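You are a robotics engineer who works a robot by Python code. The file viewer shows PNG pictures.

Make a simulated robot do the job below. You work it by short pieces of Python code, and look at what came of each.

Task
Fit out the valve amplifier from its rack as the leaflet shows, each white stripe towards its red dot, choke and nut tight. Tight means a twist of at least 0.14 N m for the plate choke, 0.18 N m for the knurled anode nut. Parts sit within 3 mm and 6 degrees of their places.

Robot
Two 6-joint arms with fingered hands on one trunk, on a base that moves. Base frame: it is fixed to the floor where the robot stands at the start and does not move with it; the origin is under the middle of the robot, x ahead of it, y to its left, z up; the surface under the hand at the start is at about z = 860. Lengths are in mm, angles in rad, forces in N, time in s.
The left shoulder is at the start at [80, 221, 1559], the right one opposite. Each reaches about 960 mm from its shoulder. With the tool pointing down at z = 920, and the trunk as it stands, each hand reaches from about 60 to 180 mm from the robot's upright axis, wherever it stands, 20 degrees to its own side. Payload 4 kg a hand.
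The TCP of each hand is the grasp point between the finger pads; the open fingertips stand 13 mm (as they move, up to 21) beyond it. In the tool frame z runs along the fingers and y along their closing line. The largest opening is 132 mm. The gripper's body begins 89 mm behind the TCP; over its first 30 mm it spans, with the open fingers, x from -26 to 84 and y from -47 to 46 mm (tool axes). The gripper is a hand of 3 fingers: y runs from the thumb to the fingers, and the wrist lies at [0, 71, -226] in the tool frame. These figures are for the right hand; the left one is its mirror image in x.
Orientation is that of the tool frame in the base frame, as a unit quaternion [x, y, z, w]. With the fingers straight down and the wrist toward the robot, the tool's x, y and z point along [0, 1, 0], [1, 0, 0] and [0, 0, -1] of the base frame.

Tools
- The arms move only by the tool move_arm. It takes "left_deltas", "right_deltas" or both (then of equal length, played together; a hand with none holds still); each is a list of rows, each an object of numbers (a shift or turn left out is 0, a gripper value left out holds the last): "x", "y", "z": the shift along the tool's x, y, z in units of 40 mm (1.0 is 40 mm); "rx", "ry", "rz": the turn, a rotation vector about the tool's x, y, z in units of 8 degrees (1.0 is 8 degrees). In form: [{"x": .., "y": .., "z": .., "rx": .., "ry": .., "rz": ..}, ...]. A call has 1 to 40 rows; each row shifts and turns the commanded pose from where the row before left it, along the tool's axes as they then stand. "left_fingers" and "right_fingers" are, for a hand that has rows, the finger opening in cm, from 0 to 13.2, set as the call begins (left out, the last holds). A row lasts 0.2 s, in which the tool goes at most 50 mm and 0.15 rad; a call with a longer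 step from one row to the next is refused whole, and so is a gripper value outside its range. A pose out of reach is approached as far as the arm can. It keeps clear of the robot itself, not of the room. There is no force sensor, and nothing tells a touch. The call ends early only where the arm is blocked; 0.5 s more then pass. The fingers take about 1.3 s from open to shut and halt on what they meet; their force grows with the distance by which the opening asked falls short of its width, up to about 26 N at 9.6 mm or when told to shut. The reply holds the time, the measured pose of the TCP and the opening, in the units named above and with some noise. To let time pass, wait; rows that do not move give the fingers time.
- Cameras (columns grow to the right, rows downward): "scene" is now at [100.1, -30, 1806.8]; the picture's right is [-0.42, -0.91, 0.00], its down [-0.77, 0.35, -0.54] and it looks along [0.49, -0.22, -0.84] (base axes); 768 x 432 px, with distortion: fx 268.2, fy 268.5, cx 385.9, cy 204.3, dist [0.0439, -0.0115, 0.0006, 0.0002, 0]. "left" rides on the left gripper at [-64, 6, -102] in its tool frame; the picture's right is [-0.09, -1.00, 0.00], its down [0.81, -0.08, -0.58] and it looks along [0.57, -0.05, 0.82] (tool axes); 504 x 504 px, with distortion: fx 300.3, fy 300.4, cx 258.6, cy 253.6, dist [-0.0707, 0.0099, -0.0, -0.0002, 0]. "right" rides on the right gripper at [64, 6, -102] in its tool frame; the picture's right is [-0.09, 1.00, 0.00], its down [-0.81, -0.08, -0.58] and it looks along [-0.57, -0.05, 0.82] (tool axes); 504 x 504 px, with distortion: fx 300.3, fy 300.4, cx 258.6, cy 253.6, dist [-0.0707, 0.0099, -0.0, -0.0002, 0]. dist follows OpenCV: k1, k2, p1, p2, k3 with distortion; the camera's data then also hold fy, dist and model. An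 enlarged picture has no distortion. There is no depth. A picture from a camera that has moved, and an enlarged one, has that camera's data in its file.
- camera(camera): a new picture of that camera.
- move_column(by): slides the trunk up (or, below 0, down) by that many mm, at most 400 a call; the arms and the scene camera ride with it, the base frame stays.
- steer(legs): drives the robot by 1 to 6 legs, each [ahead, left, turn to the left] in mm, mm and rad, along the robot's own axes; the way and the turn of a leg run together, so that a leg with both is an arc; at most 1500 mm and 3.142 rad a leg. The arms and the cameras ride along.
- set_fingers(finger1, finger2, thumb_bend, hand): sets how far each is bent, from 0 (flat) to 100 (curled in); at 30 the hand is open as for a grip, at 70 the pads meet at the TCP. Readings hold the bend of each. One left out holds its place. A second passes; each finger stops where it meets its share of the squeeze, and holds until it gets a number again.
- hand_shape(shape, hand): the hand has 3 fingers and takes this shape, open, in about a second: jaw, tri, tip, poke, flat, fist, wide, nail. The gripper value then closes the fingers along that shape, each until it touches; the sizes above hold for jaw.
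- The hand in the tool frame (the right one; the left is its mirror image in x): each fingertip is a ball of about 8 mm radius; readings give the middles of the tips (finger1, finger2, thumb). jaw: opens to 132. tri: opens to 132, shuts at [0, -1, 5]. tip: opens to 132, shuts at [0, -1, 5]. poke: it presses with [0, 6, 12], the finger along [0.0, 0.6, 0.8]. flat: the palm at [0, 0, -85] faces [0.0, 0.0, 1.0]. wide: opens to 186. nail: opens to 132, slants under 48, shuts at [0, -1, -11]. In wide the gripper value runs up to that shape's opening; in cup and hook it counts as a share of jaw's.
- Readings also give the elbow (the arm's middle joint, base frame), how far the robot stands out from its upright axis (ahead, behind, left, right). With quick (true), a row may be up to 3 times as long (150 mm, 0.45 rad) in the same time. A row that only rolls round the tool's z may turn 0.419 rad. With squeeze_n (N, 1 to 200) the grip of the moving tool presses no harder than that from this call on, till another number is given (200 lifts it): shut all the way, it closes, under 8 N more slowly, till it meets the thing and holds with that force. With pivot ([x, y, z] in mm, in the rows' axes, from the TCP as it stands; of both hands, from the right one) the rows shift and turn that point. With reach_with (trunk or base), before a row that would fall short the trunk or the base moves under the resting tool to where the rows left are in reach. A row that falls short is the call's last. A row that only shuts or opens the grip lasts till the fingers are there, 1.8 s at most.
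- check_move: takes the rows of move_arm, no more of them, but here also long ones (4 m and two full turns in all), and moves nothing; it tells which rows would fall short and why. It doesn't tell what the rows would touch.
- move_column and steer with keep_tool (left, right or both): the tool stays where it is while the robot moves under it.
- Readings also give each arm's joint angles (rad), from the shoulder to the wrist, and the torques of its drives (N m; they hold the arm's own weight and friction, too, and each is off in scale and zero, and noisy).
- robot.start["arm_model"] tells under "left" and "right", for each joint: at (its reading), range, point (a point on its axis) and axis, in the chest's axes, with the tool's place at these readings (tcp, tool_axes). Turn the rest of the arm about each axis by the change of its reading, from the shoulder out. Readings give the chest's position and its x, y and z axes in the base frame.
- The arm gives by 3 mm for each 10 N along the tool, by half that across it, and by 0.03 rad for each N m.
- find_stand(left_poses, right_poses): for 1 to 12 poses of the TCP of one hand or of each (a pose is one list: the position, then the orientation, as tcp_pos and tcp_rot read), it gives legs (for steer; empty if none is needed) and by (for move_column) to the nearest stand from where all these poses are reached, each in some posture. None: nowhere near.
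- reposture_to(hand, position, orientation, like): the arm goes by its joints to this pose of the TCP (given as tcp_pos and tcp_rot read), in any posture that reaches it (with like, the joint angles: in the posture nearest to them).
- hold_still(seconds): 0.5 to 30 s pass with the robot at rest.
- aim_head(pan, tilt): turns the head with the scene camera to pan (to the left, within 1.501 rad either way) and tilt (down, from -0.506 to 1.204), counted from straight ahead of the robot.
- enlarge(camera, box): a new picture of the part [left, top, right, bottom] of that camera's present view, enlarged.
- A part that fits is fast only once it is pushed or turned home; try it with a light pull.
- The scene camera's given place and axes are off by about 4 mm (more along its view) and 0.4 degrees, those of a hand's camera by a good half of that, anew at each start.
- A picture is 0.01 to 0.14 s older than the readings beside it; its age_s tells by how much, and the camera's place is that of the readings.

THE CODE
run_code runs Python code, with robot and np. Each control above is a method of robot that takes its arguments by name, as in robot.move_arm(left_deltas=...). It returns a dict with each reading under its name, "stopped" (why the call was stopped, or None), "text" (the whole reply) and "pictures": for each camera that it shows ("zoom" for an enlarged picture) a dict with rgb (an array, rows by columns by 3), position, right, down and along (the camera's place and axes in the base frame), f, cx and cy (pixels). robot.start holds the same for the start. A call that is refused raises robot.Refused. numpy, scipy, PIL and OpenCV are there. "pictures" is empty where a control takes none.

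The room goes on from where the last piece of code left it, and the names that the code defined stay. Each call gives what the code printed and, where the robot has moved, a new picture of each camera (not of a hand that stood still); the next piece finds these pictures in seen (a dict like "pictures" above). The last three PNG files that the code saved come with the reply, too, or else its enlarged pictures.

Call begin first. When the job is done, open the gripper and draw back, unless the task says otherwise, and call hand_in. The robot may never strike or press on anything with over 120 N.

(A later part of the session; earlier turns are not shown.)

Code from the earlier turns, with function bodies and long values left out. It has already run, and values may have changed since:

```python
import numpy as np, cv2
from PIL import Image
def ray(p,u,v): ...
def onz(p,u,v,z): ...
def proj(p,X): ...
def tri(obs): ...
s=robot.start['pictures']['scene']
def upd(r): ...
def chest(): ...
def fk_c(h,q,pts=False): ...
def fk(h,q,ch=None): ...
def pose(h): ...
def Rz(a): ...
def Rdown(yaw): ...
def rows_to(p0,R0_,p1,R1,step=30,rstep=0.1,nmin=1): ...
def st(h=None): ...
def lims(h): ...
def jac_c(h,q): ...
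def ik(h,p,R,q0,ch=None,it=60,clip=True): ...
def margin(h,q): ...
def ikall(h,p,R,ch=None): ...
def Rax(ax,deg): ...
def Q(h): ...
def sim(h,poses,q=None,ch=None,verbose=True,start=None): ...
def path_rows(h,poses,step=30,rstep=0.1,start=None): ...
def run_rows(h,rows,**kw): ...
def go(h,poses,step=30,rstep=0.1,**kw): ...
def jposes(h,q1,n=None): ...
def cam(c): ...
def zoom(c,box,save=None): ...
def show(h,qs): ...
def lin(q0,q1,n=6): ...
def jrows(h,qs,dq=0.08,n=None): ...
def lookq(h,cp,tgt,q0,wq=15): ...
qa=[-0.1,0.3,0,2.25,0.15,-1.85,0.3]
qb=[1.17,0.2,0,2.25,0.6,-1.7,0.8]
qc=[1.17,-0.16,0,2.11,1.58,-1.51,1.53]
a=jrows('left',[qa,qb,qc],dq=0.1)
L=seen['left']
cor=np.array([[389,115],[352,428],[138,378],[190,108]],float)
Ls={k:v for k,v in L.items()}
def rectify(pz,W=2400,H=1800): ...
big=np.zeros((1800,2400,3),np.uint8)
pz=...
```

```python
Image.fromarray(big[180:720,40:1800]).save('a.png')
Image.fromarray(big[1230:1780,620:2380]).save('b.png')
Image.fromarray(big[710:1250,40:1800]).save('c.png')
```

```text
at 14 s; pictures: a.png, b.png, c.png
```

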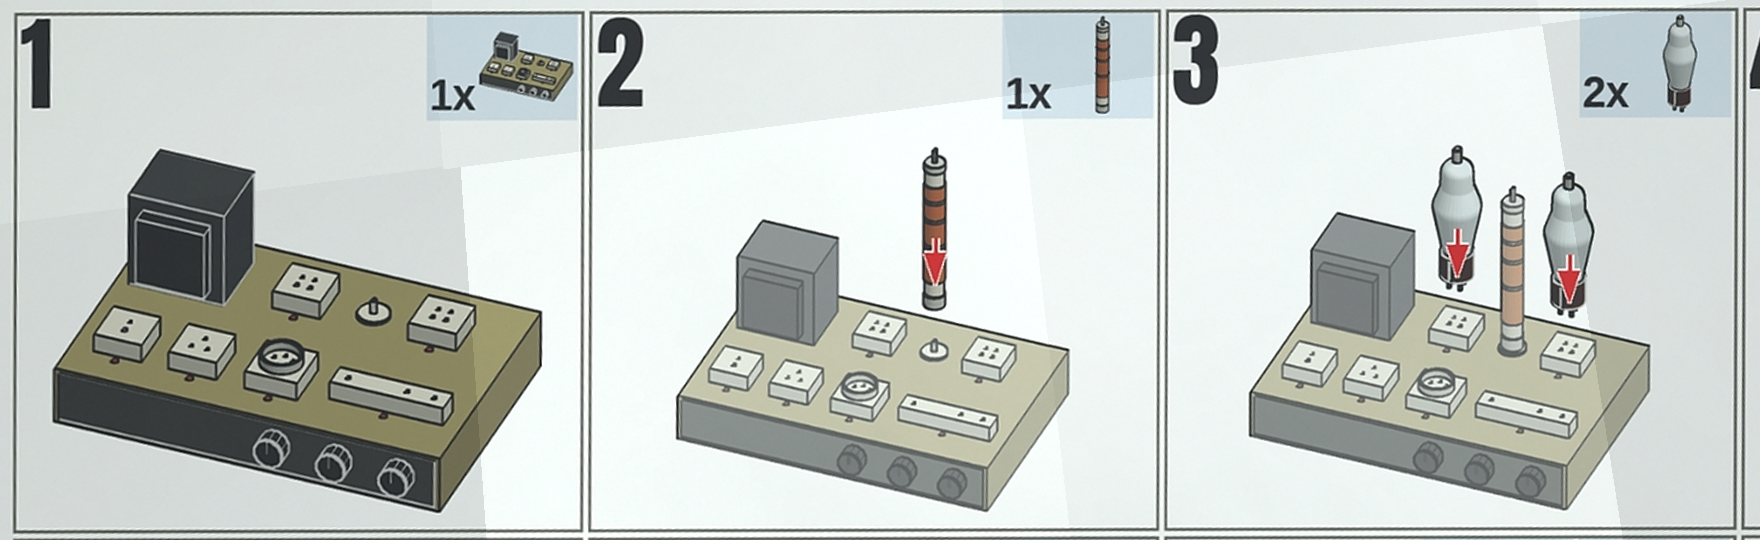

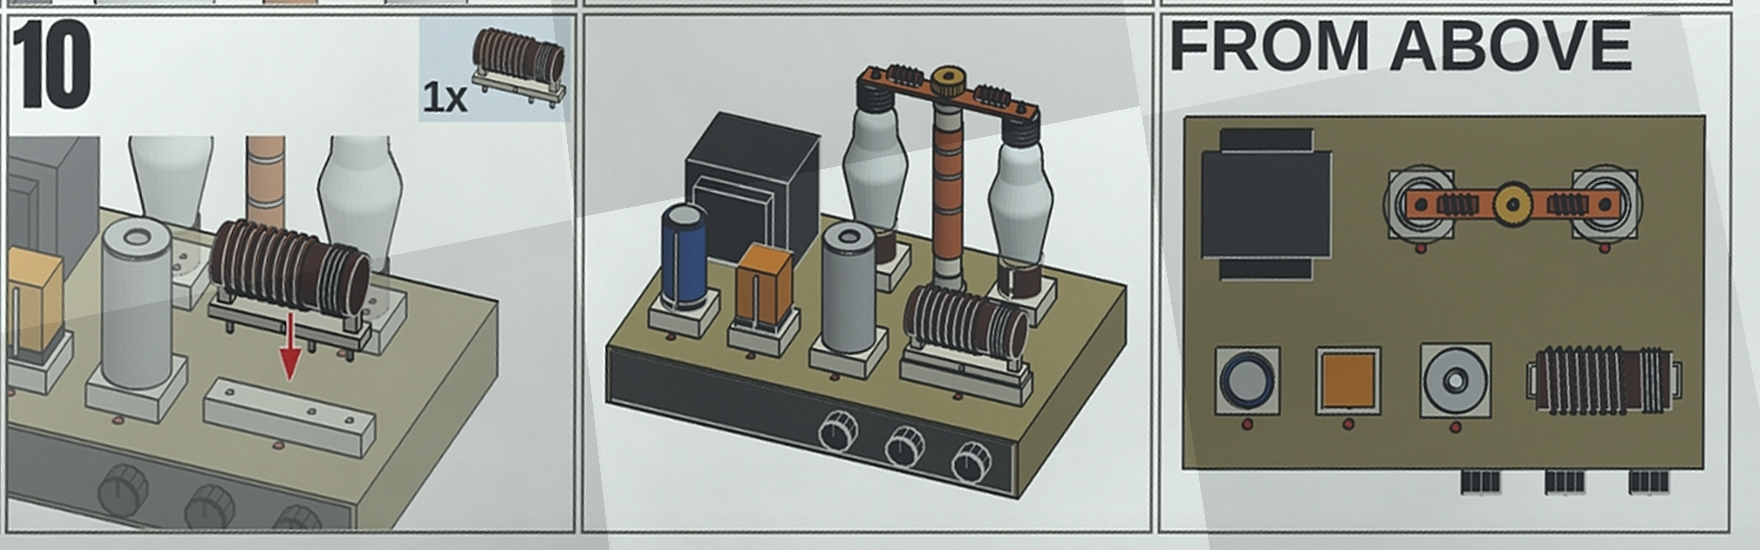

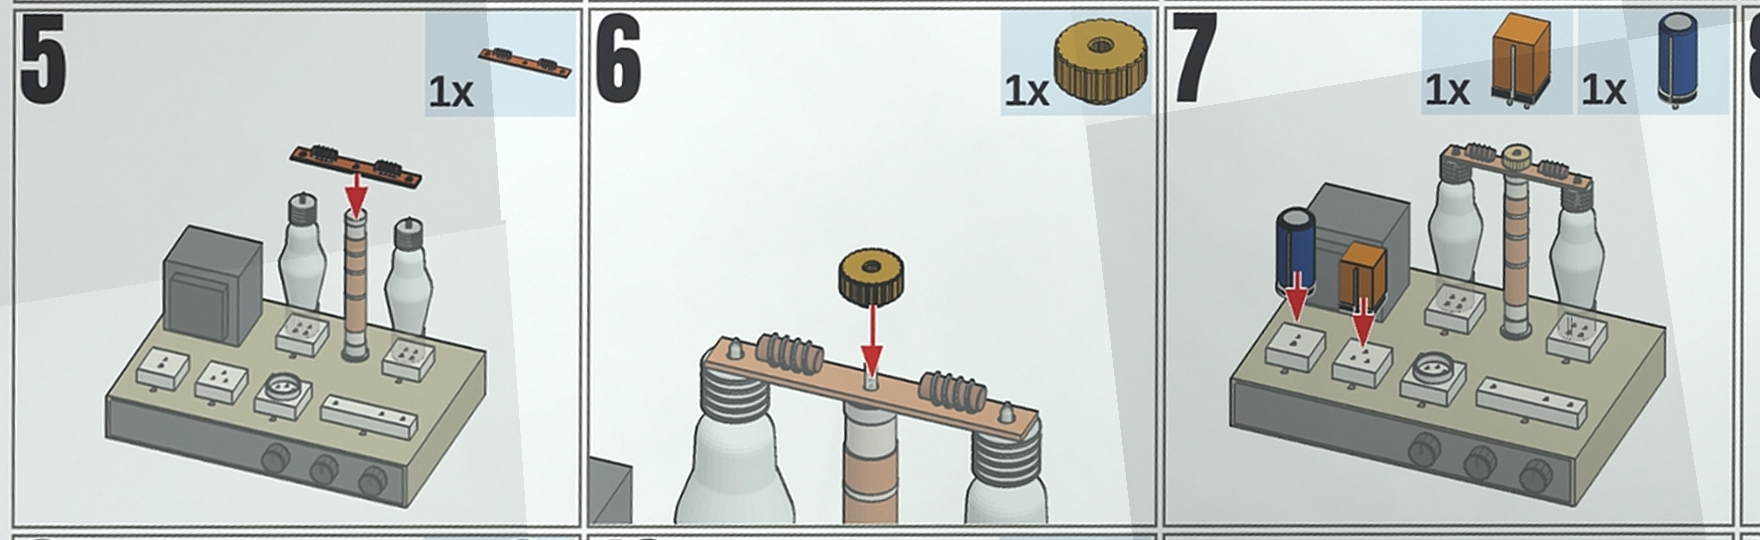

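```python
z1=zoom('scene',[430,190,550,265])
z2=zoom('scene',[435,195,500,262])
z3=zoom('scene',[478,195,543,262])
```

```text
at 14 s; pictures: 038_zoom.png, 039_zoom.png, 040_zoom.png
```

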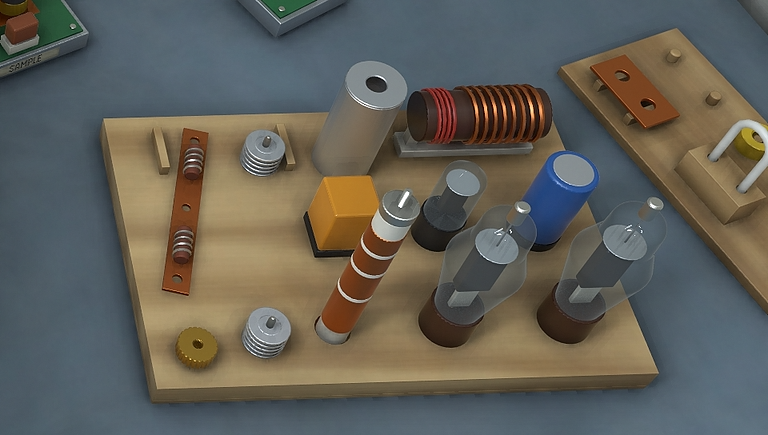

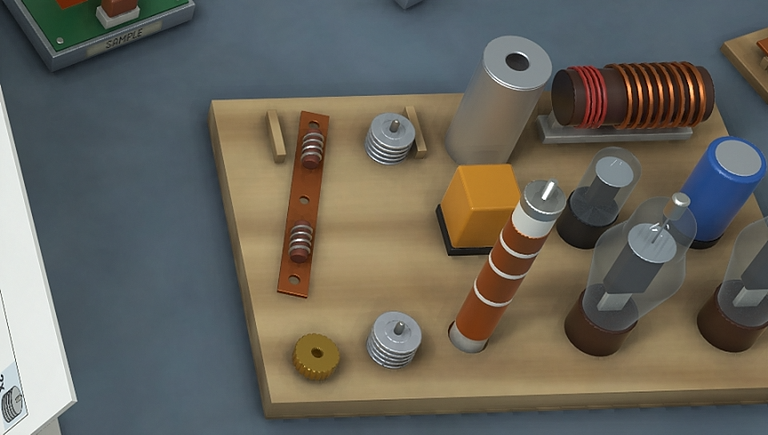

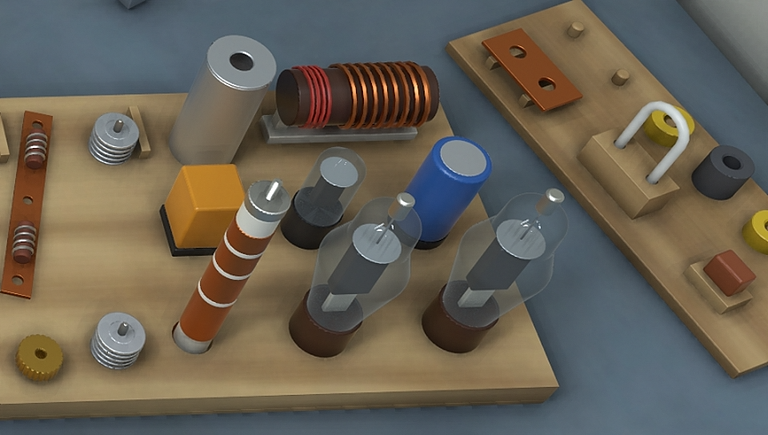

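```python
for z in (0,150,250,350): print(z,onz(s,400,338,z),onz(s,331,390,z),onz(s,420,350,z))
sc=seen['scene']
print('legs',onz(sc,328,360,0),onz(s,462,343,0))
for p,yw in [((230,-420,1120),50),((250,-450,1120),60),((250,-450,1150),70)]:
    print(p,yw,[np.round(q,2) for q in ikall('right',p,Rdown(yw))])
```

```text
0 [ 239.919 -190.051    0.   ] [173.952 264.456   0.   ] [ 135.228 -269.152    0.   ]
150 [ 228.311 -176.764  150.   ] [167.821 240.01  150.   ] [ 132.312 -249.298  150.   ]
250 [ 220.573 -167.906  250.   ] [163.734 223.713 250.   ] [ 130.368 -236.061  250.   ]
350 [ 212.834 -159.047  350.   ] [159.646 207.416 350.   ] [ 128.423 -222.825  350.   ]
legs [174.86  465.102   0.   ] [  64.004 -513.872    0.   ]
(230, -420, 1120) 50 []
(250, -450, 1120) 60 [array([ 0.68, -0.2 ,  0.  ,  2.37, -0.74, -1.93, -2.09]), array([ 0.68, -0.2 ,  0.  ,  2.37,  2.4 ,  1.93,  1.05])]
(250, -450, 1150) 70 [array([ 0.7 , -0.18,  0.  ,  2.46, -0.7 , -1.91, -2.28]), array([ 0.7 , -0.18,  0.  ,  2.46,  2.45,  1.91,  0.86])]
at 14 s; pictures: none, as the robot has not moved
```

```python
q1=[0.7,0.1,0,2.4,-0.3,-1.9,-1.2]; q2=[0.7,-0.18,0,2.46,-0.7,-1.91,-2.28]
show('right',lin(Q('right'),q1,4)+lin(q1,q2,4))
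a=jrows('right',[q1,q2],dq=0.1);print(len(a))
c=robot.check_move(right_deltas=a[:40]);print(c['text'][:500])
if 'every row is in reach' in c['text']:
    r=run_rows('right',a); st('right')
    upd(robot.aim_head(pan=-1.0,tilt=1.1))
```

```text
[-0.    0.6   0.    1.8  -0.   -1.96  0.  ] tcp [ 756. -219. 1342.] fing [ 791. -219. 1408.] thumb [ 730. -219. 1272.] elbow [ 323. -220. 1271.] wrist [ 580. -219. 1500.]
[ 0.17  0.48  0.    1.95 -0.08 -1.94 -0.3 ] tcp [ 708. -322. 1324.] fing [ 742. -308. 1389.] thumb [ 683. -336. 1255.] elbow [ 282. -256. 1243.] wrist [ 530. -299. 1477.]
[ 0.35  0.35  0.    2.1  -0.15 -1.93 -0.6 ] tcp [ 638. -407. 1305.] fing [ 674. -381. 1365.] thumb [ 610. -434. 1241.] elbow [ 234. -277. 1219.] wrist [ 465. -361. 1460.]
[ 0.52  0.23  0.    2.25 -0.23 -1.92 -0.9 ] tcp [ 551. -471. 1287.] fing [ 591. -435. 1337.] thumb [ 518. -510. 1231.] elbow [ 184. -281. 1201.] wrist [ 392. -401. 1447.]
[ 0.7  0.1  0.   2.4 -0.3 -1.9 -1.2] tcp [ 452. -512. 1270.] fing [ 498. -469. 1308.] thumb [ 412. -559. 1226.] elbow [ 137. -269. 1189.] wrist [ 316. -420. 1441.]
[ 0.7  0.1  0.   2.4 -0.3 -1.9 -1.2] tcp [ 452. -512. 1270.] fing [ 498. -469. 1308.] thumb [ 412. -559. 1226.] elbow [ 137. -269. 1189.] wrist [ 316. -420. 1441.]
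[ 0.7   0.03  0.    2.42 -0.4  -1.9  -1.47] tcp [ 411. -498. 1229.] fing [ 458. -446. 1253.] thumb [ 370. -552. 1197.] elbow [ 117. -252. 1185.] wrist [ 306. -412. 1423.]
[ 0.7  -0.04  0.    2.43 -0.5  -1.9  -1.74] tcp [ 363. -483. 1194.] fing [ 406. -424. 1205.] thumb [ 323. -544. 1174.] elbow [  97. -235. 1182.] wrist [ 296. -403. 1406.]
[ 0.7  -0.11  0.    2.44 -0.6  -1.91 -2.01] tcp [ 308. -467. 1167.] fing [ 344. -402. 1168.] thumb [ 274. -533. 1157.] elbow [  76. -218. 1181.] wrist [ 285. -394. 1391.]
[ 0.7  -0.18  0.    2.46 -0.7  -1.91 -2.28] tcp [ 249. -452. 1151.] fing [ 275. -382. 1146.] thumb [ 223. -522. 1147.] elbow [  56. -201. 1182.] wrist [ 273. -384. 1377.]
24
every row is in reach
right fingertips at the last pose, as now bent (base frame): [[269.0, -379.0, 1143.0], [291.0, -387.0, 1143.0], [228.0, -523.0, 1144.0]]
right p [ 255.2 -453.3 1147.2] y [0.348 0.937 0.   ] z [ 0.  0. -1.] w 131.9 q [0.696, -0.176, 0.0, 2.445, -0.695, -1.902, -2.269]
base [-1.0, 0.9, 0.004] chest [0.7, 0.2, 1557.3] t 19.8 stopped None
at 22 s; pictures: scene, right
```

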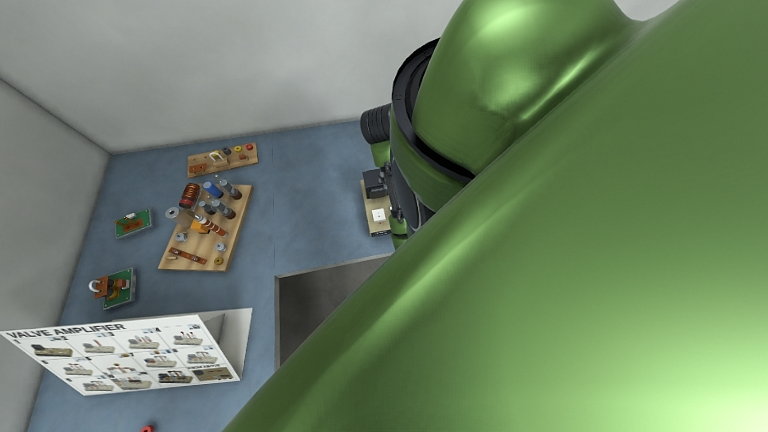

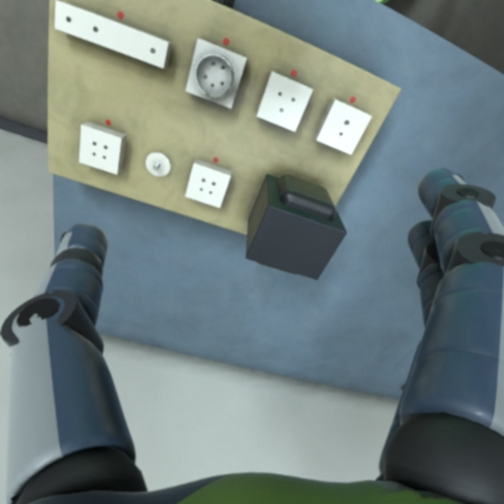

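```python
A1=seen['right']
for n,uv in dict(cap=(345,127),relay=(286,101),small=(216,75),v1=(207,185),stud=(157,164),v2=(101,149),c1=(153,50),c3=(68,19)).items(): print(n,onz(A1,*uv,915))
for n,uv in dict(fl=(400,89),br=(49,172)).items(): print(n,onz(A1,*uv,900))
Z={}
Z['a1']=zoom('right',[40,0,260,220]); Z['a2']=zoom('right',[180,0,400,220])
```

```text
cap [ 299.865 -372.428  915.   ]
relay [ 249.684 -419.473  915.   ]
small [ 198.119 -471.837  915.   ]
v1 [ 293.179 -538.835  915.   ]
stud [ 246.094 -577.119  915.   ]
v2 [ 203.351 -623.858  915.   ]
c1 [ 152.589 -514.824  915.   ]
c3 [  94.966 -570.58   915.   ]
fl [ 291.414 -305.068  900.   ]
br [ 194.979 -711.582  900.   ]
at 22 s; pictures: 045_zoom.png, 046_zoom.png
```

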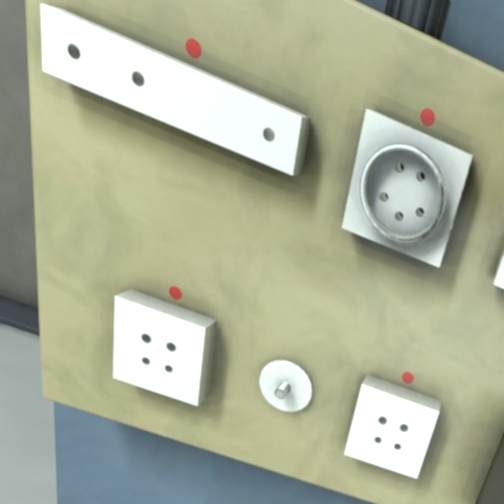

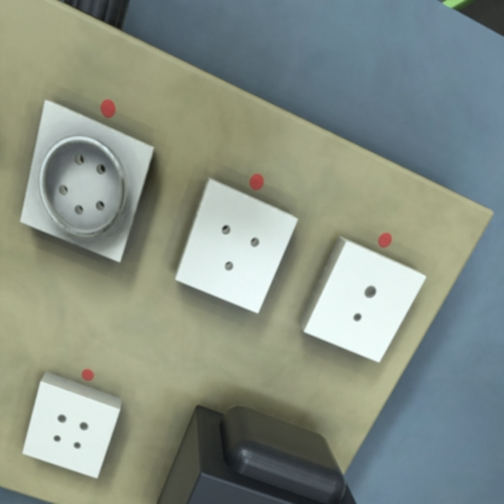

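```python
rk={}
for n,uv in dict(nut=(196,350),capA=(265,342),capB=(260,162),strap0=(177,279),strap1=(195,139),choke=(332,330),v1=(446,326),v2=(566,322),small=(437,230),ecap=(535,232),relay=(335,235),can=(340,162),coil=(463,150),c0=(155,388),c1=(657,374),c2=(103,118)).items():
    rk[n]=onz(z1,*uv,875); print(n,rk[n].round())
def chest_at(x,y,th,dz=0): return np.array([x,y,1558+dz])+Rz(th)@[4,0,0],Rz(th)
def yawrange(h,p,ch):
    out=[]
    c,C=ch; sh=c+C@np.array([74,221 if h=='left' else -221,0]); hd=np.degrees(np.arctan2(*(np.array(p)-sh)[[1,0]]))
    th=np.degrees(np.arctan2(C[1,0],C[0,0])); sg=1 if h=='left' else -1
    for mid,q456 in ((120,(-0.6,-1.5,-2)),(240,(0.6,-1.5,2))):
        q0=np.array([sg*np.radians(hd-th),0.2,0,1.5,*q456]); 
        if h=='left': q0[4]*=-1;q0[6]*=-1
        qm,e=ik(h,p,Rdown(hd+mid),q0,ch)
        if e>0.5: out.append(None); continue
        rg=[]
        for d in(-1,1):
            q=qm;y=hd+mid
            while abs(y-hd-mid)<200:
                q,e=ik(h,p,Rdown(y+d*5),q,ch,it=15)
                if e>0.5 or margin(h,q)<0.02: break
                y+=d*5
            rg.append(round(y))
        out.append(rg)
    return round(hd),round(np.linalg.norm((np.array(p)-sh)[:2])),out,np.round(qm,2)
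for b in [(60,-70,-50),(90,-50,-50)]:
    print(b); ch=chest_at(*b)
    for n,p in dict(nut=[*rk['nut'][:2],890],strap=[770,80,890],coil=[*rk['coil'][:2],920],coilup=[*rk['coil'][:2],1060],v2=[*rk['v2'][:2],980],top=(246,-577,1060),top2=(246,-577,1110),cap=(300,-372,960),coilA=(124,-543,960)).items():
        print('  ',n,yawrange('left',p,ch))
```

```text
nut [681.  39. 875.]
capA [709.  -0. 875.]
capB [851.  50. 875.]
strap0 [727.  69. 875.]
strap1 [849.  99. 875.]
choke [740. -37. 875.]
v1 [ 780. -105.  875.]
v2 [ 822. -176.  875.]
small [854. -80. 875.]
ecap [ 886. -141.  875.]
relay [815. -17. 875.]
can [880.  -2. 875.]
coil [934. -79. 875.]
c0 [641.  53. 875.]
c1 [ 811. -237.  875.]
c2 [834. 166. 875.]
(60, -70, -50)
   nut (4, 402, [[49, 174], [194, 319]], array([ 0.78, -0.01,  0.  ,  1.5 , -0.68, -1.27, -1.8 ]))
   strap (8, 495, [[-72, 178], [198, 453]], array([ 0.88,  0.25,  0.  ,  1.16, -0.69, -1.2 , -1.78]))
   coil (-8, 661, [None, None], array([ 0.64,  0.73,  0.  ,  0.53, -0.68, -1.05, -1.74]))
   coilup (-8, 661, [[82, 162], [182, 262]], array([ 0.64,  0.75,  0.  ,  0.85, -0.65, -1.33, -1.93]))
   v2 (-19, 574, [[26, 151], [171, 301]], array([ 0.43,  0.45,  0.  ,  1.13, -0.65, -1.32, -1.9 ]))
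   top (-93, 590, [[-33, 77], [97, 207]], array([-0.87,  0.51,  0.  ,  1.28, -0.63, -1.48, -2.02]))
   top2 (-93, 590, [[-18, 77], [97, 192]], array([-0.87,  0.53,  0.  ,  1.38, -0.63, -1.59, -2.1 ]))
   cap (-87, 385, [[-17, 83], [103, 203]], array([-0.82, -0.08,  0.  ,  1.77, -0.65, -1.45, -1.92]))
   coilA (-106, 577, [[-46, 64], [84, 194]], array([-1.09,  0.47,  0.  ,  1.04, -0.66, -1.27, -1.86]))
(90, -50, -50)
   nut (1, 371, [[51, 171], [191, 311]], array([ 0.71, -0.1 ,  0.  ,  1.58, -0.68, -1.29, -1.79]))
   strap (6, 463, [[-74, 176], [196, 446]], array([ 0.84,  0.16,  0.  ,  1.29, -0.69, -1.23, -1.79]))
   coil (-10, 634, [None, None], array([ 0.6 ,  0.86,  0.  ,  0.23, -0.8 , -0.93, -1.55]))
   coilup (-10, 634, [[55, 160], [180, 285]], array([ 0.6 ,  0.65,  0.  ,  1.04, -0.64, -1.4 , -1.98]))
   v2 (-22, 553, [[-2, 148], [168, 318]], array([ 0.37,  0.39,  0.  ,  1.23, -0.65, -1.35, -1.92]))
   top (-96, 613, [[-51, 74], [94, 219]], array([-0.91,  0.58,  0.  ,  1.16, -0.63, -1.44, -2.  ]))
   top2 (-96, 613, [[-26, 74], [94, 194]], array([-0.91,  0.6 ,  0.  ,  1.27, -0.63, -1.55, -2.08]))
   cap (-91, 404, [[-21, 79], [99, 199]], array([-0.89, -0.02,  0.  ,  1.71, -0.65, -1.44, -1.92]))
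   coilA (-108, 604, [[-23, 62], [82, 167]], array([-1.12,  0.58,  0.  ,  0.86, -0.68, -1.21, -1.81]))
at 22 s; pictures: none, as the robot has not moved
```

```python
q=lookq('left',np.array([430,480,1350.]),[-20,0,850],[1.0,0.2,0,2.2,0.5,-1.7,2.0])
show('left',lin(Q('left'),q,6))
a=jrows('left',[q],dq=0.1);print(len(a))
c=robot.check_move(left_deltas=a[:40]);print(c['text'][:500])
```

```text
cam [ 303.  303. 1173.] res [-63.4 -88.7 -88.3  32.3   0.2 -29.6]
[ 1.16 -0.16  0.    2.1   1.58 -1.51  1.52] tcp [ 420.  466. 1194.] fing [ 389.  504. 1138.] thumb [ 459.  428. 1245.] elbow [  68.  202. 1181.] wrist [ 200.  507. 1270.]
[ 1.03 -0.2   0.    2.16  1.39 -1.57  1.68] tcp [ 418.  401. 1155.] fing [ 379.  440. 1106.] thumb [ 464.  360. 1199.] elbow [  56.  189. 1183.] wrist [ 228.  472. 1277.]
[ 0.89 -0.25  0.    2.22  1.21 -1.64  1.85] tcp [ 398.  346. 1124.] fing [ 352.  387. 1084.] thumb [ 450.  302. 1157.] elbow [  42.  179. 1185.] wrist [ 249.  435. 1284.]
[ 0.76 -0.29  0.    2.28  1.03 -1.71  2.02] tcp [ 366.  303. 1102.] fing [ 313.  346. 1074.] thumb [ 422.  257. 1122.] elbow [  24.  173. 1187.] wrist [ 263.  397. 1293.]
[ 0.62 -0.34  0.    2.34  0.85 -1.77  2.18] tcp [ 326.  272. 1090.] fing [ 268.  316. 1075.] thumb [ 384.  224. 1094.] elbow [   5.  170. 1191.] wrist [ 270.  360. 1302.]
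[ 0.48 -0.38  0.    2.4   0.67 -1.84  2.35] tcp [ 283.  251. 1087.] fing [ 223.  295. 1088.] thumb [ 341.  206. 1076.] elbow [ -16.  173. 1195.] wrist [ 271.  324. 1311.]
[ 0.35 -0.43  0.    2.47  0.49 -1.91  2.51] tcp [ 240.  240. 1092.] fing [ 179.  279. 1108.] thumb [ 298.  199. 1067.] elbow [ -37.  180. 1200.] wrist [ 266.  291. 1322.]
12
every row is in reach
left fingertips at the last pose, as now bent (base frame): [[190.0, 290.0, 1106.0], [179.0, 270.0, 1111.0], [303.0, 200.0, 1068.0]]
at 22 s; pictures: scene
```

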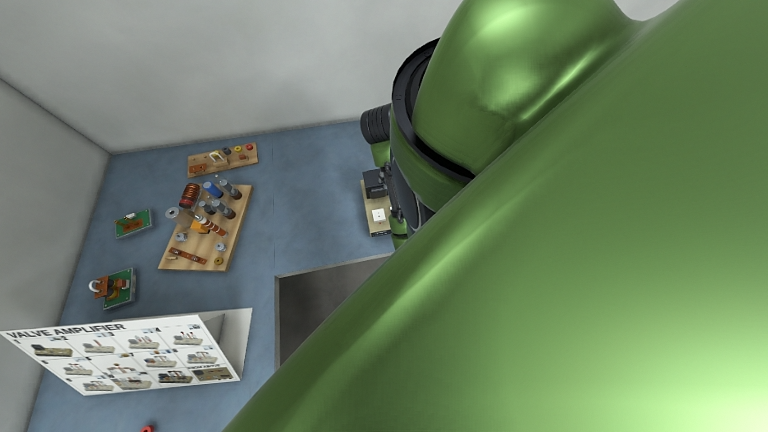

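```python
q=lookq('left',np.array([400,480,1330.]),[0,0,800],[1.0,0.1,0,2.2,-0.7,-1.9,-2.0])
qm=[1.1,0.15,0,2.25,0.5,-1.7,0]
show('left',lin(Q('left'),qm,4)+lin(qm,q,6))
a=jrows('left',[qm,q],dq=0.12);print(len(a))
c=robot.check_move(left_deltas=a[:40]);print(c['text'][:500])
```

```text
cam [ 216.  269. 1172.] res [ -92.  -105.5  -79.    21.7    2.2  -13.4]
[ 1.16 -0.16  0.    2.1   1.58 -1.51  1.52] tcp [ 420.  466. 1194.] fing [ 389.  504. 1138.] thumb [ 459.  428. 1245.] elbow [  68.  202. 1181.] wrist [ 200.  507. 1270.]
[ 1.15 -0.08  0.    2.14  1.31 -1.56  1.14] tcp [ 424.  534. 1206.] fing [ 389.  594. 1181.] thumb [ 467.  476. 1226.] elbow [  79.  229. 1181.] wrist [ 211.  520. 1307.]
[ 1.13 -0.    0.    2.17  1.04 -1.6   0.76] tcp [ 424.  591. 1241.] fing [ 391.  656. 1255.] thumb [ 465.  530. 1223.] elbow [  92.  255. 1182.] wrist [ 221.  529. 1344.]
[ 1.12  0.07  0.    2.21  0.77 -1.65  0.38] tcp [ 423.  630. 1287.] fing [ 400.  682. 1335.] thumb [ 453.  584. 1236.] elbow [ 105.  280. 1186.] wrist [ 229.  535. 1382.]
[ 1.1   0.15  0.    2.25  0.5  -1.7   0.  ] tcp [ 419.  655. 1330.] fing [ 413.  681. 1399.] thumb [ 433.  635. 1259.] elbow [ 119.  305. 1193.] wrist [ 235.  536. 1419.]
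[ 1.1   0.15  0.    2.25  0.5  -1.7   0.  ] tcp [ 419.  655. 1330.] fing [ 413.  681. 1399.] thumb [ 433.  635. 1259.] elbow [ 119.  305. 1193.] wrist [ 235.  536. 1419.]
[ 0.89  0.04  0.    2.29  0.39 -1.73 -0.48] tcp [ 485.  523. 1278.] fing [ 503.  527. 1350.] thumb [ 475.  522. 1203.] elbow [ 108.  261. 1184.] wrist [ 282.  475. 1390.]
[ 0.67 -0.08  0.    2.32  0.28 -1.77 -0.97] tcp [ 493.  383. 1218.] fing [ 518.  355. 1282.] thumb [ 476.  408. 1149.] elbow [  82.  226. 1181.] wrist [ 309.  409. 1364.]
[ 0.46 -0.19  0.    2.36  0.18 -1.8  -1.45] tcp [ 442.  263. 1158.] fing [ 453.  210. 1210.] thumb [ 438.  310. 1100.] elbow [  45.  206. 1182.] wrist [ 317.  342. 1343.]
[ 0.25 -0.31  0.    2.39  0.07 -1.84 -1.93] tcp [ 350.  190. 1111.] fing [ 331.  131. 1151.] thumb [ 371.  243. 1062.] elbow [   1.  202. 1189.] wrist [ 307.  280. 1325.]
[ 0.04 -0.42  0.    2.43 -0.04 -1.87 -2.42] tcp [ 247.  175. 1083.] fing [ 199.  132. 1119.] thumb [ 293.  215. 1038.] elbow [ -43.  217. 1200.] wrist [ 282.  229. 1310.]
[-0.18 -0.54  0.    2.47 -0.15 -1.91 -2.9 ] tcp [ 167.  210. 1079.] fing [ 105.  198. 1119.] thumb [ 223.  223. 1031.] elbow [ -81.  249. 1216.] wrist [ 247.  191. 1300.]
47
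every row is in reach
left fingertips at the last pose, as now bent (base frame): [[245.0, 129.0, 1127.0], [265.0, 117.0, 1130.0], [329.0, 224.0, 1047.0]]
at 22 s; pictures: scene
```

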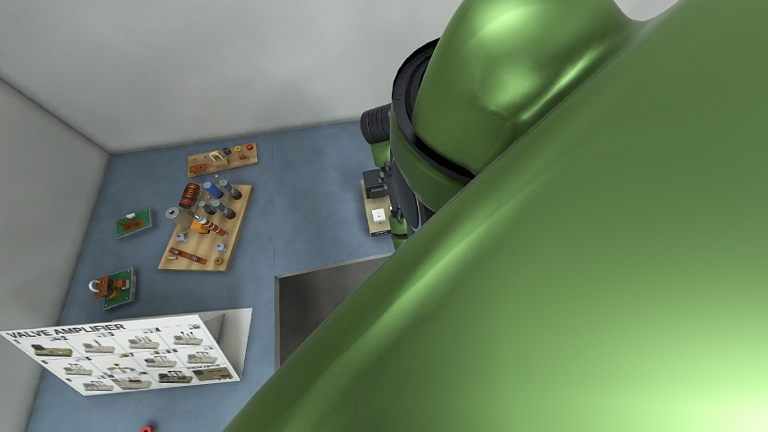

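```python
LF={}
for n,a_,b_ in (('TR',(352,428),(419,256)),('TL',(389,115),(394,156)),('BR',(138,378),(370,296)),('BL',(190,108),(360,203))):
    LF[n],e=tri([(Ls,*a_),(sc,*b_)]); print(n,LF[n],e)
lib7=r'''
LEAFP=np.array([LF['TR']*(1-a)*(1-b)+LF['TL']*a*(1-b)+LF['BR']*(1-a)*b+LF['BL']*a*b for a in np.linspace(0,1,15) for b in np.linspace(0,1,12)])
def spheres(h,q,ch=None):
    p,R,P=fk(h,np.array(q),ch); sg=1 if h=='right' else -1; out=[]
    for a,b,r in ((P[1],P[3],65),(P[3],P[4],65),(P[4],P[5],50),(P[5],P[6],55),(P[6],p+R@[0,0,-110],50)):
        for t in np.linspace(0,1,5): out.append((*(a+(b-a)*t),r))
    for v,r in (((sg*64,6,-102),25),((0,74,0),22),((0,-75,0),12),((0,55,-50),28),((0,-55,-50),18),((0,0,0),15)):
        out.append((*(p+R@np.array(v)),r))
    return np.array(out)
def clear(h,q,ch=None,other=None):
    s=spheres(h,q,ch); d={}
    d['leaf']=(np.linalg.norm(s[:,None,:3]-LEAFP[None],axis=2)-s[:,3:]).min()
    d['wall']=min((975-s[:,:2]@[0.70,0.714]-s[:,3]).min(),(1000-s[:,:2]@[0.70,-0.715]-s[:,3]).min())
    d['z']=(s[:,2]-s[:,3]).min()
    oh='left' if h=='right' else 'right'; o=spheres(oh,Q(oh) if other is None else other,ch)
    d['arm']=(np.linalg.norm(s[:,None,:3]-o[None,:,:3],axis=2)-s[:,3:]-o[None,:,3]).min()
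    return d
def jclear(h,qs,ch=None):
    q0=Q(h); D=[]
    for q1 in qs:
        D+= [clear(h,q,ch) for q in lin(q0,q1,10)]; q0=q1
    return {k:round(min(d[k] for d in D)) for k in D[0]}
def jgo(h,qs,dq=0.12,minclear=25,zmin=1040,**kw):
    c=jclear(h,qs); print('clear',c)
    assert min(c['leaf'],c['wall'],c['arm'])>minclear and c['z']>zmin
    a=jrows(h,qs,dq=dq)
    t=robot.check_move(**{h+'_deltas':a[:40]})['text']
    assert 'every row is in reach' in t, t
    return run_rows(h,a,**kw)
'''
open('lib7.py','w').write(lib7); exec(lib7)
qT=[0.3,0.0,0,2.45,0.2,-1.85,0.3]
print(jclear('left',[[1.1,0.05,0,2.4,0.6,-1.7,0.8],qT]))
for f in np.linspace(0,1,6):
    ch=chest_at(45*f,-100*f,-52*f); print({k:round(v) for k,v in clear('left',qT,ch).items()},{k:round(v) for k,v in clear('right',Q('right'),ch).items()})
```

```text
TR [ 455.547  125.076 1131.613] [0.91, 0.91]
TL [ 783.035  375.089 1136.359] [1.44, 1.44]
BR [366.102 244.938 875.246] [1.51, 1.51]
BL [691.839 490.686 887.14 ] [0.43, 0.43]
{'leaf': 128, 'wall': 229, 'z': 1116, 'arm': 274}
{'leaf': 127, 'wall': 297, 'z': 1118, 'arm': 309} {'leaf': 448, 'wall': 450, 'z': 1118, 'arm': 274}
{'leaf': 83, 'wall': 341, 'z': 1118, 'arm': 309} {'leaf': 492, 'wall': 462, 'z': 1118, 'arm': 274}
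{'leaf': 121, 'wall': 405, 'z': 1118, 'arm': 309} {'leaf': 527, 'wall': 486, 'z': 1118, 'arm': 274}
{'leaf': 109, 'wall': 468, 'z': 1118, 'arm': 309} {'leaf': 557, 'wall': 519, 'z': 1118, 'arm': 274}
{'leaf': 138, 'wall': 365, 'z': 1118, 'arm': 309} {'leaf': 582, 'wall': 559, 'z': 1118, 'arm': 274}
{'leaf': 174, 'wall': 279, 'z': 1118, 'arm': 309} {'leaf': 602, 'wall': 609, 'z': 1118, 'arm': 274}
at 22 s; pictures: none, as the robot has not moved
```

```python
jgo('left',[[1.1,0.05,0,2.4,0.6,-1.7,0.8],qT]); st('left')
r=upd(robot.steer(legs=[[0,0,np.radians(-52)],[106,-26,0]])); st()
upd(robot.aim_head(pan=0.0,tilt=1.1));
```

```text
clear {'leaf': 128, 'wall': 229, 'z': 1116, 'arm': 274}
left p [ 546.4  341.7 1292.4] y [0.182 0.374 0.91 ] z [ 0.91   0.286 -0.299] w 131.7 q [0.302, 0.002, 0.0, 2.454, 0.202, -1.857, 0.3]
base [-1.0, 0.9, 0.004] chest [1.1, 0.1, 1557.3] t 26.6 stopped None
left p [ 652.1 -310.3 1293. ] y [0.406 0.093 0.909] z [ 0.791 -0.535 -0.298] w 131.7 q [0.302, 0.002, 0.0, 2.456, 0.202, -1.857, 0.3]
right p [-150.2 -579.3 1146.7] y [ 0.95   0.313 -0.   ] z [ 0.    -0.003 -1.   ] w 131.9 q [0.696, -0.178, 0.0, 2.447, -0.695, -1.904, -2.269]
base [46.3, -99.0, -0.897] chest [45.0, -98.2, 1559.0] t 31.0 stopped None
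at 33 s; pictures: scene, right, left
```

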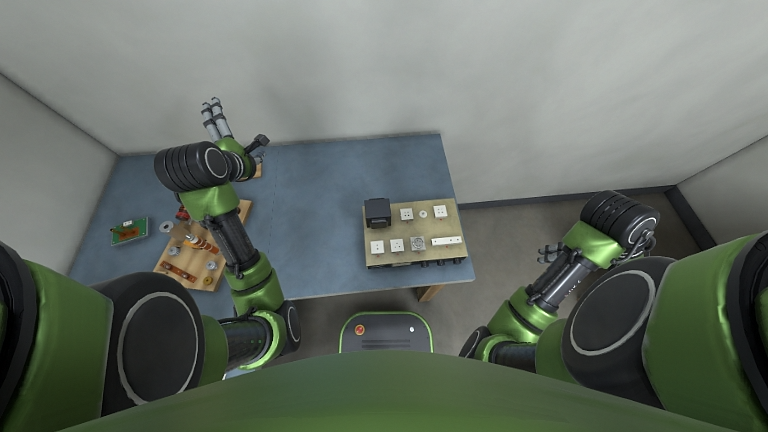

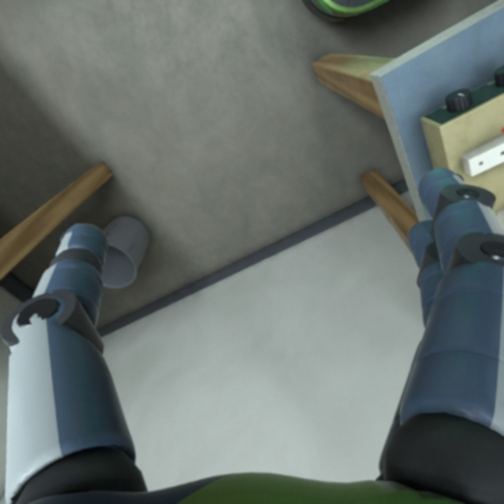

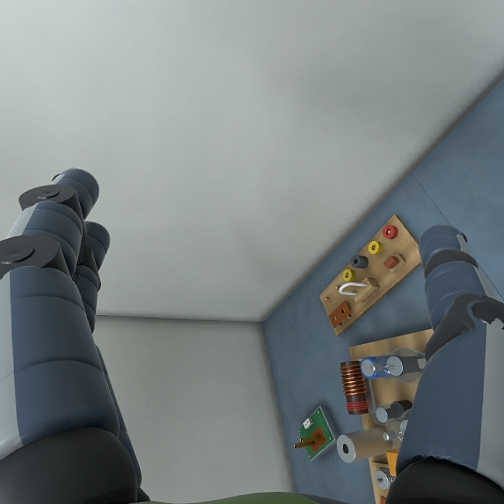

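```python
D=[]
for i in range(12):
    r=robot.camera(camera='left'); p=r['pictures']['left']
    if i==0: print(r.keys()); print(repr(p['position'].tolist()),p['right'].tolist(),p['down'].tolist())
    D.append(np.r_[p['position'],p['right'],p['along'],r.get('left_tcp_pos',[0,0,0]),r.get('left_tcp_rot',[0,0,0,0])])
D=np.array(D); print(D.mean(0)); print(np.round(D.std(0),5).tolist())
D=[]
for i in range(8):
    r=robot.hold_still(seconds=0.5); D.append(np.r_[r['left_tcp_pos'],r['left_tcp_rot'],r['left_joint angles'],r['left_joint torques']])
D=np.array(D); print(D); print(np.round(D.std(0),4).tolist())
```

```text
dict_keys(['stopped', 'text', 'taken', 'pictures'])
[547.5, -311.3, 1346.3] [-0.4465, -0.1707, -0.8784] [-0.114, 0.9845, -0.1334]
[ 547.5   -311.3   1346.3     -0.447   -0.171   -0.878    0.887    0.041   -0.459    0.       0.       0.       0.       0.       0.       0.   ]
[0.0, 0.0, 0.0, 0.0, 0.0, 0.0, 0.0, 0.0, 0.0, 0.0, 0.0, 0.0, 0.0, 0.0, 0.0, 0.0]
[[ 655.3   -311.8   1292.       0.644    0.484    0.195    0.559    0.302    0.003    0.       2.454    0.202   -1.857    0.3     -2.42     8.29
     0.85     3.17    -0.18     0.5     -0.28 ]
 [ 655.3   -311.9   1292.       0.644    0.484    0.195    0.559    0.302    0.003    0.       2.454    0.202   -1.857    0.3     -2.16     8.06
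     0.07     4.17    -0.15     0.51    -0.25 ]
 [ 655.3   -311.9   1292.       0.645    0.484    0.195    0.559    0.302    0.003    0.       2.454    0.202   -1.857    0.3     -2.17     8.13
     0.88     4.36    -0.17     0.47    -0.26 ]
 [ 655.3   -311.9   1292.       0.645    0.483    0.195    0.559    0.302    0.003    0.       2.454    0.202   -1.857    0.3     -2.36     7.68
     0.68     4.3     -0.22     0.5     -0.19 ]
 [ 655.3   -311.9   1292.       0.645    0.483    0.195    0.559    0.302    0.003    0.       2.454    0.202   -1.857    0.3     -2.73     7.95
     0.66     3.69    -0.19     0.48    -0.28 ]
 [ 655.3   -311.9   1292.       0.645    0.483    0.195    0.559    0.302    0.003    0.       2.454    0.202   -1.857    0.3     -1.95     8.43
     0.3      3.63    -0.22     0.47    -0.29 ]
 [ 655.3   -311.9   1292.       0.645    0.483    0.195    0.559    0.302    0.003    0.       2.454    0.202   -1.857    0.3     -2.43     7.92
     0.99     4.34    -0.19     0.47    -0.26 ]
 [ 655.3   -311.9   1292.       0.645    0.483    0.195    0.559    0.302    0.003    0.       2.454    0.202   -1.857    0.3     -2.54     7.9
     0.6      4.55    -0.22     0.45    -0.22 ]]
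[0.0, 0.0331, 0.0, 0.0004, 0.0005, 0.0, 0.0, 0.0, 0.0, 0.0, 0.0, 0.0, 0.0, 0.0, 0.2292, 0.2221, 0.2888, 0.4448, 0.0244, 0.019, 0.0316]
at 37 s; pictures: scene
```

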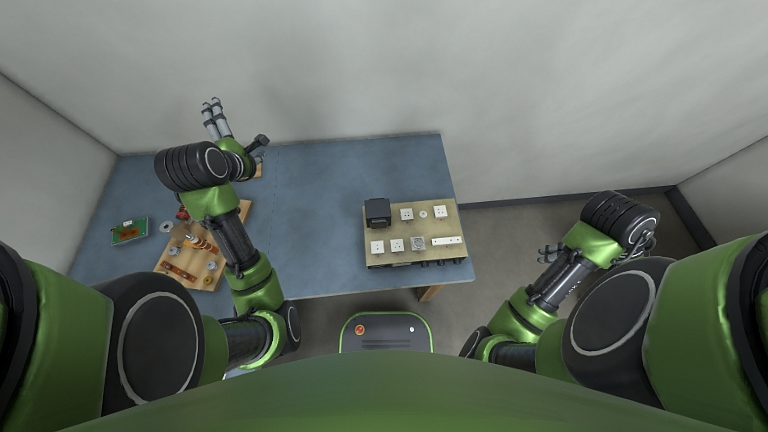

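```python
lib8=r'''
def qfor(h,p,R,near=None,ch=None):
    c,C=ch or chest(); sg=1 if h=='left' else -1
    sh=c+C@np.array([74,221*sg,0]); d=C.T@(np.array(p)-sh); q0=sg*np.arctan2(d[1],d[0]); out=[]
    for w in ((0.6,-1.5,2),(-0.6,-1.5,-2),(0,-1.5,0),(1.5,-1.2,0),(-1.5,-1.2,0)):
        q,e=ik(h,p,R,[q0,0.2,0,1.5,*w],ch)
        if e<0.5 and q[5]<0: out.append(q)
    if not out: return None
    near=Q(h) if near is None else near
    return min(out,key=lambda q:np.abs(q-near).sum())
def settle(t=0.5): return upd(robot.hold_still(seconds=t))
def slim(p): return {k:v for k,v in p.items() if k!='rgb'}
def camR(p): return np.array([p['right'],p['down'],p['along']],float).T
'''
open('lib8.py','w').write(lib8); exec(lib8)
q=qfor('left',[320,-600,1120],Rdown(45)); print(q)
qm=[-0.6,0.4,0,2.0,-0.2,-1.85,-1.0]
jgo('left',[qm,q]); settle(); st('left')
```

```text
[-0.481  0.483  0.     1.489  0.563 -1.541  2.274]
clear {'leaf': 172, 'wall': 189, 'z': 1098, 'arm': 233}
left p [ 321.9 -602.2 1116.1] y [ 0.709  0.705 -0.   ] z [-0.005  0.004 -1.   ] w 131.7 q [-0.476, 0.482, 0.0, 1.492, 0.569, -1.545, 2.271]
base [46.4, -99.1, -0.897] chest [46.9, -101.5, 1558.2] t 47.6 stopped None
at 48 s; pictures: scene, left
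```

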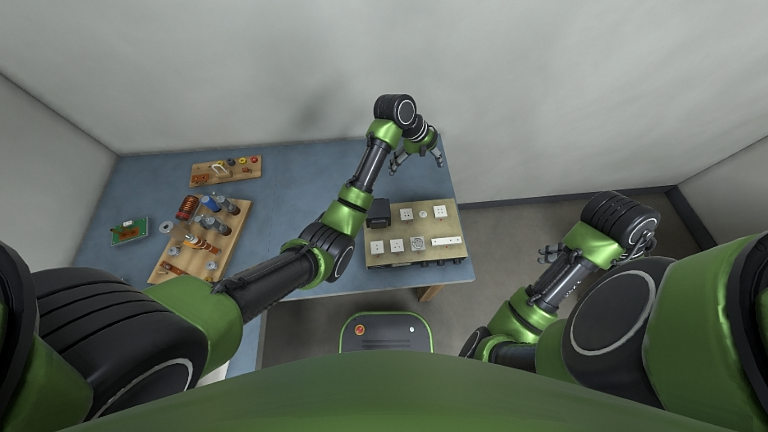

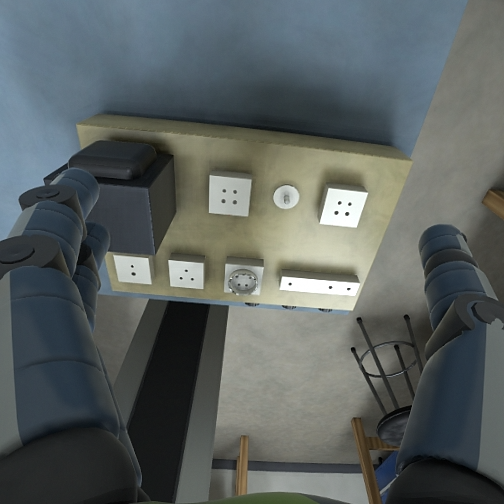

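```python
V0=seen['left']
z=zoom('left',[190,150,380,340])
z=zoom('left',[90,200,280,390])
sz=zoom('scene',[355,190,483,275])
print(slim(z))
```

```text
{'position': array([ 370.6, -643.3, 1219.4]), 'right': array([-0.641, -0.768, -0.001]), 'down': array([-0.625,  0.522,  0.58 ]), 'along': array([-0.445,  0.372, -0.815]), 'f': 769.5, 'cx': 448.2, 'cy': 140.9, 'age_s': 0.12}
at 48 s; pictures: 082_zoom.png, 083_zoom.png, 084_zoom.png
```

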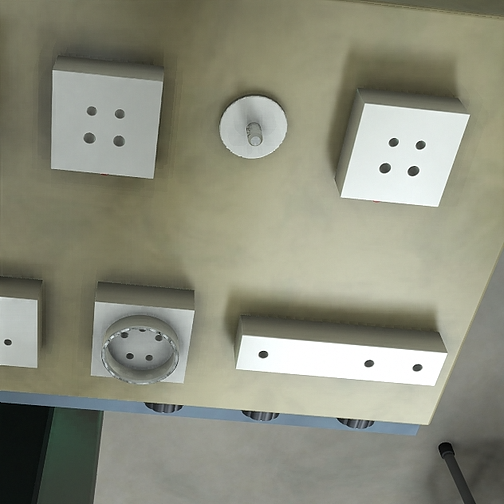

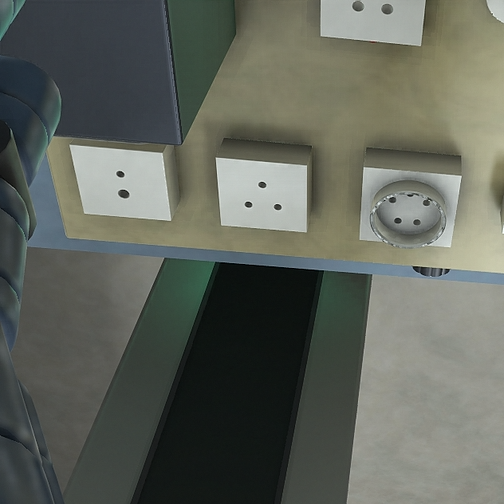

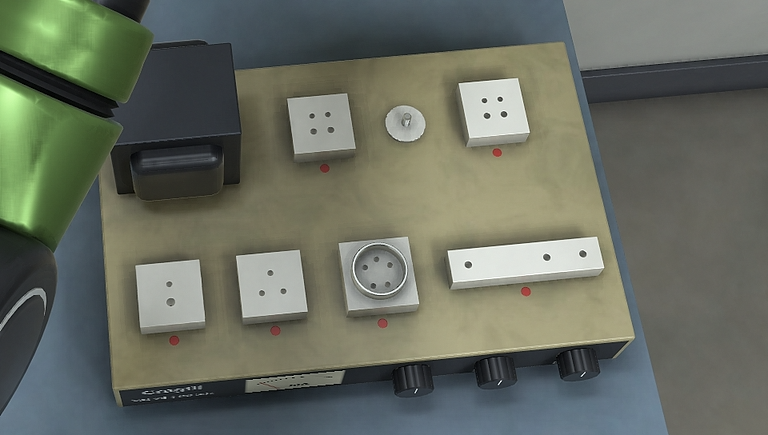

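```python
zA=slim(zoom('left',[190,150,380,340]))
for a_,b_ in (((92,110),(312,116)),((420,145),(500,99)),((263,354),(468,265)),((417,367),(583,254))):
    print(tri([(zA,*a_),(sz,*b_)]))
```

```text
(array([ 301.281, -535.415,  935.506]), [3.96, 3.96])
(array([ 207.984, -625.731,  939.651]), [2.82, 2.82])
(array([ 157.742, -512.623,  936.285]), [3.01, 3.01])
(array([ 103.508, -565.507,  937.22 ]), [2.32, 2.32])
at 48 s; pictures: 085_zoom.png
```

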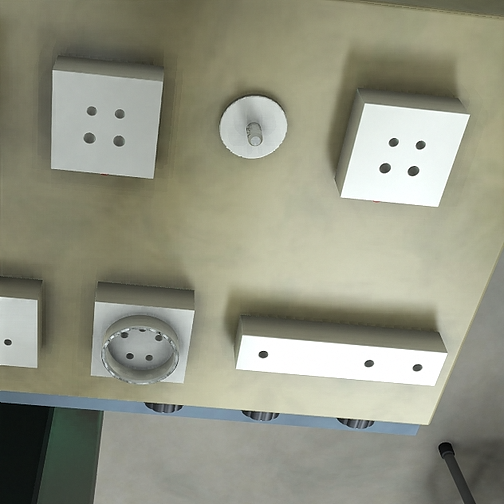

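```python
hp=dict(v1=[(312,116),(329,114),(313,131),(331,130)],v2=[(484,100),(500,99),(487,115),(504,114)],cap=[(169,284),(171,302)],relay=[(270,272),(262,293),(283,291)],coil=[(468,265),(547,258),(583,254)],small=[(376,259),(391,268),(388,284),(370,285),(365,267)])
HOLE={k:np.array([onz(sz,*uv,932) for uv in v]) for k,v in hp.items()}
lib9=r'''
def zoom_at(c,P,X,half=42):
    uv=proj(P,X); W=504 if c!='scene' else 768; Hh=504 if c!='scene' else 432
    u=int(np.clip(round(uv[0])-half,0,W-2*half)); v=int(np.clip(round(uv[1])-half,0,Hh-2*half))
    return zoom(c,[u,v,u+2*half,v+2*half])
def blobs(z,rpx):
    g=cv2.cvtColor(z['rgb'],cv2.COLOR_RGB2GRAY).astype(np.float32); g=cv2.GaussianBlur(g,(0,0),0.8)
    k=int(rpx*3.6)|1; bg=cv2.morphologyEx(g,cv2.MORPH_CLOSE,cv2.getStructuringElement(cv2.MORPH_ELLIPSE,(k,k)))
    m=((g<bg*0.82)&(bg>90)).astype(np.uint8); out=[]
    cs,_=cv2.findContours(m,cv2.RETR_EXTERNAL,cv2.CHAIN_APPROX_NONE)
    for c in cs:
        if len(c)<12: continue
        h=cv2.convexHull(c); a=cv2.contourArea(h)
        if not (0.25*np.pi*rpx**2<a<2.6*np.pi*rpx**2): continue
        e=cv2.fitEllipse(c)
        if min(e[1])/max(e[1])<0.45 or abs(a/(np.pi*e[1][0]*e[1][1]/4)-1)>0.12 or cv2.contourArea(c)<0.85*a: continue
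        M=cv2.moments(h); out.append((M['m10']/M['m00'],M['m01']/M['m00'],max(e[1])+0.5))
    return np.array(out).reshape(-1,3)
def match(z,X,r=2.2,tol=12,corr=None):
    zz=corr(z) if corr else z
    pr=np.atleast_2d(proj(zz,X)); d=np.linalg.norm(X.mean(0)-z['position']); s=z['f']/d
    B=blobs(z,r*s); best=None
    for b in B:
        for p in pr:
            t=b[:2]-p
            if np.linalg.norm(t)>tol*s: continue
            dd=np.linalg.norm((pr+t)[:,None]-B[None,:,:2],axis=2); j=dd.argmin(1); ok=dd.min(1)<2.0*s
            sc_=ok.sum()-0.01*np.linalg.norm(t)/s-0.05*dd.min(1)[ok].mean()/s
            if best is None or sc_>best[0]: best=(sc_,j,ok)
    if best is None or best[2].sum()<min(len(X),max(2,len(X)-1)): return {}
    return {i:B[best[1][i]] for i in range(len(X)) if best[2][i]}
def survey(c,P=None,names=None,tol=12,corr=None):
    P=P or cam(c); obs=[]
    for k,X in HOLE.items():
        if names and k not in names: continue
        uv=np.atleast_2d(proj(P,X))
        if ((X-P['position'])@P['along']).min()<30 or uv.min()<8 or uv[:,0].max()>P['rgb'].shape[1]-8 or uv[:,1].max()>P['rgb'].shape[0]-8: continue
        half=int(max(42,np.abs(uv-uv.mean(0)).max()+16))
        z=zoom_at(c,P,X.mean(0),half)
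        for i,b in match(z,X,tol=tol,corr=corr).items():
            obs.append((k,i,(b[0]-z['cx'])/z['f'],(b[1]-z['cy'])/z['f'],b[2]/z['f']))
    h=c if c!='scene' else None
    return dict(cam=c,pos=np.array(P['position']),R=camR(P),obs=obs,tcp=pose(h) if h else None,q=Q(h) if h else None,chest=chest())
def blank():
    Image.fromarray(np.zeros((8,8,3),np.uint8)).save('blank.png')
'''
open('lib9.py','w').write(lib9); exec(lib9)
VIEWS=[survey('left')]
for o in VIEWS[0]['obs']: print(o[0],o[1],np.round(o[2:],4))
blank()
```

```text
v1 0 [-0.114 -0.21   0.013]
v1 1 [-0.078 -0.206  0.013]
v1 2 [-0.117 -0.175  0.015]
v1 3 [-0.079 -0.172  0.015]
v2 0 [ 0.272 -0.17   0.013]
v2 1 [ 0.306 -0.167  0.013]
v2 2 [ 0.261 -0.137  0.015]
v2 3 [ 0.297 -0.133  0.016]
cap 0 [-0.426  0.043  0.011]
cap 1 [-0.422  0.069  0.015]
relay 0 [-0.242  0.057  0.011]
relay 1 [-0.26   0.083  0.011]
relay 2 [-0.222  0.086  0.01 ]
coil 0 [0.105 0.101 0.013]
coil 1 [0.24  0.113 0.014]
coil 2 [0.302 0.118 0.014]
small 1 [-0.028  0.08   0.01 ]
small 2 [-0.041  0.106  0.01 ]
small 3 [-0.066  0.104  0.01 ]
small 4 [-0.073  0.077  0.011]
at 48 s; pictures: blank.png
```

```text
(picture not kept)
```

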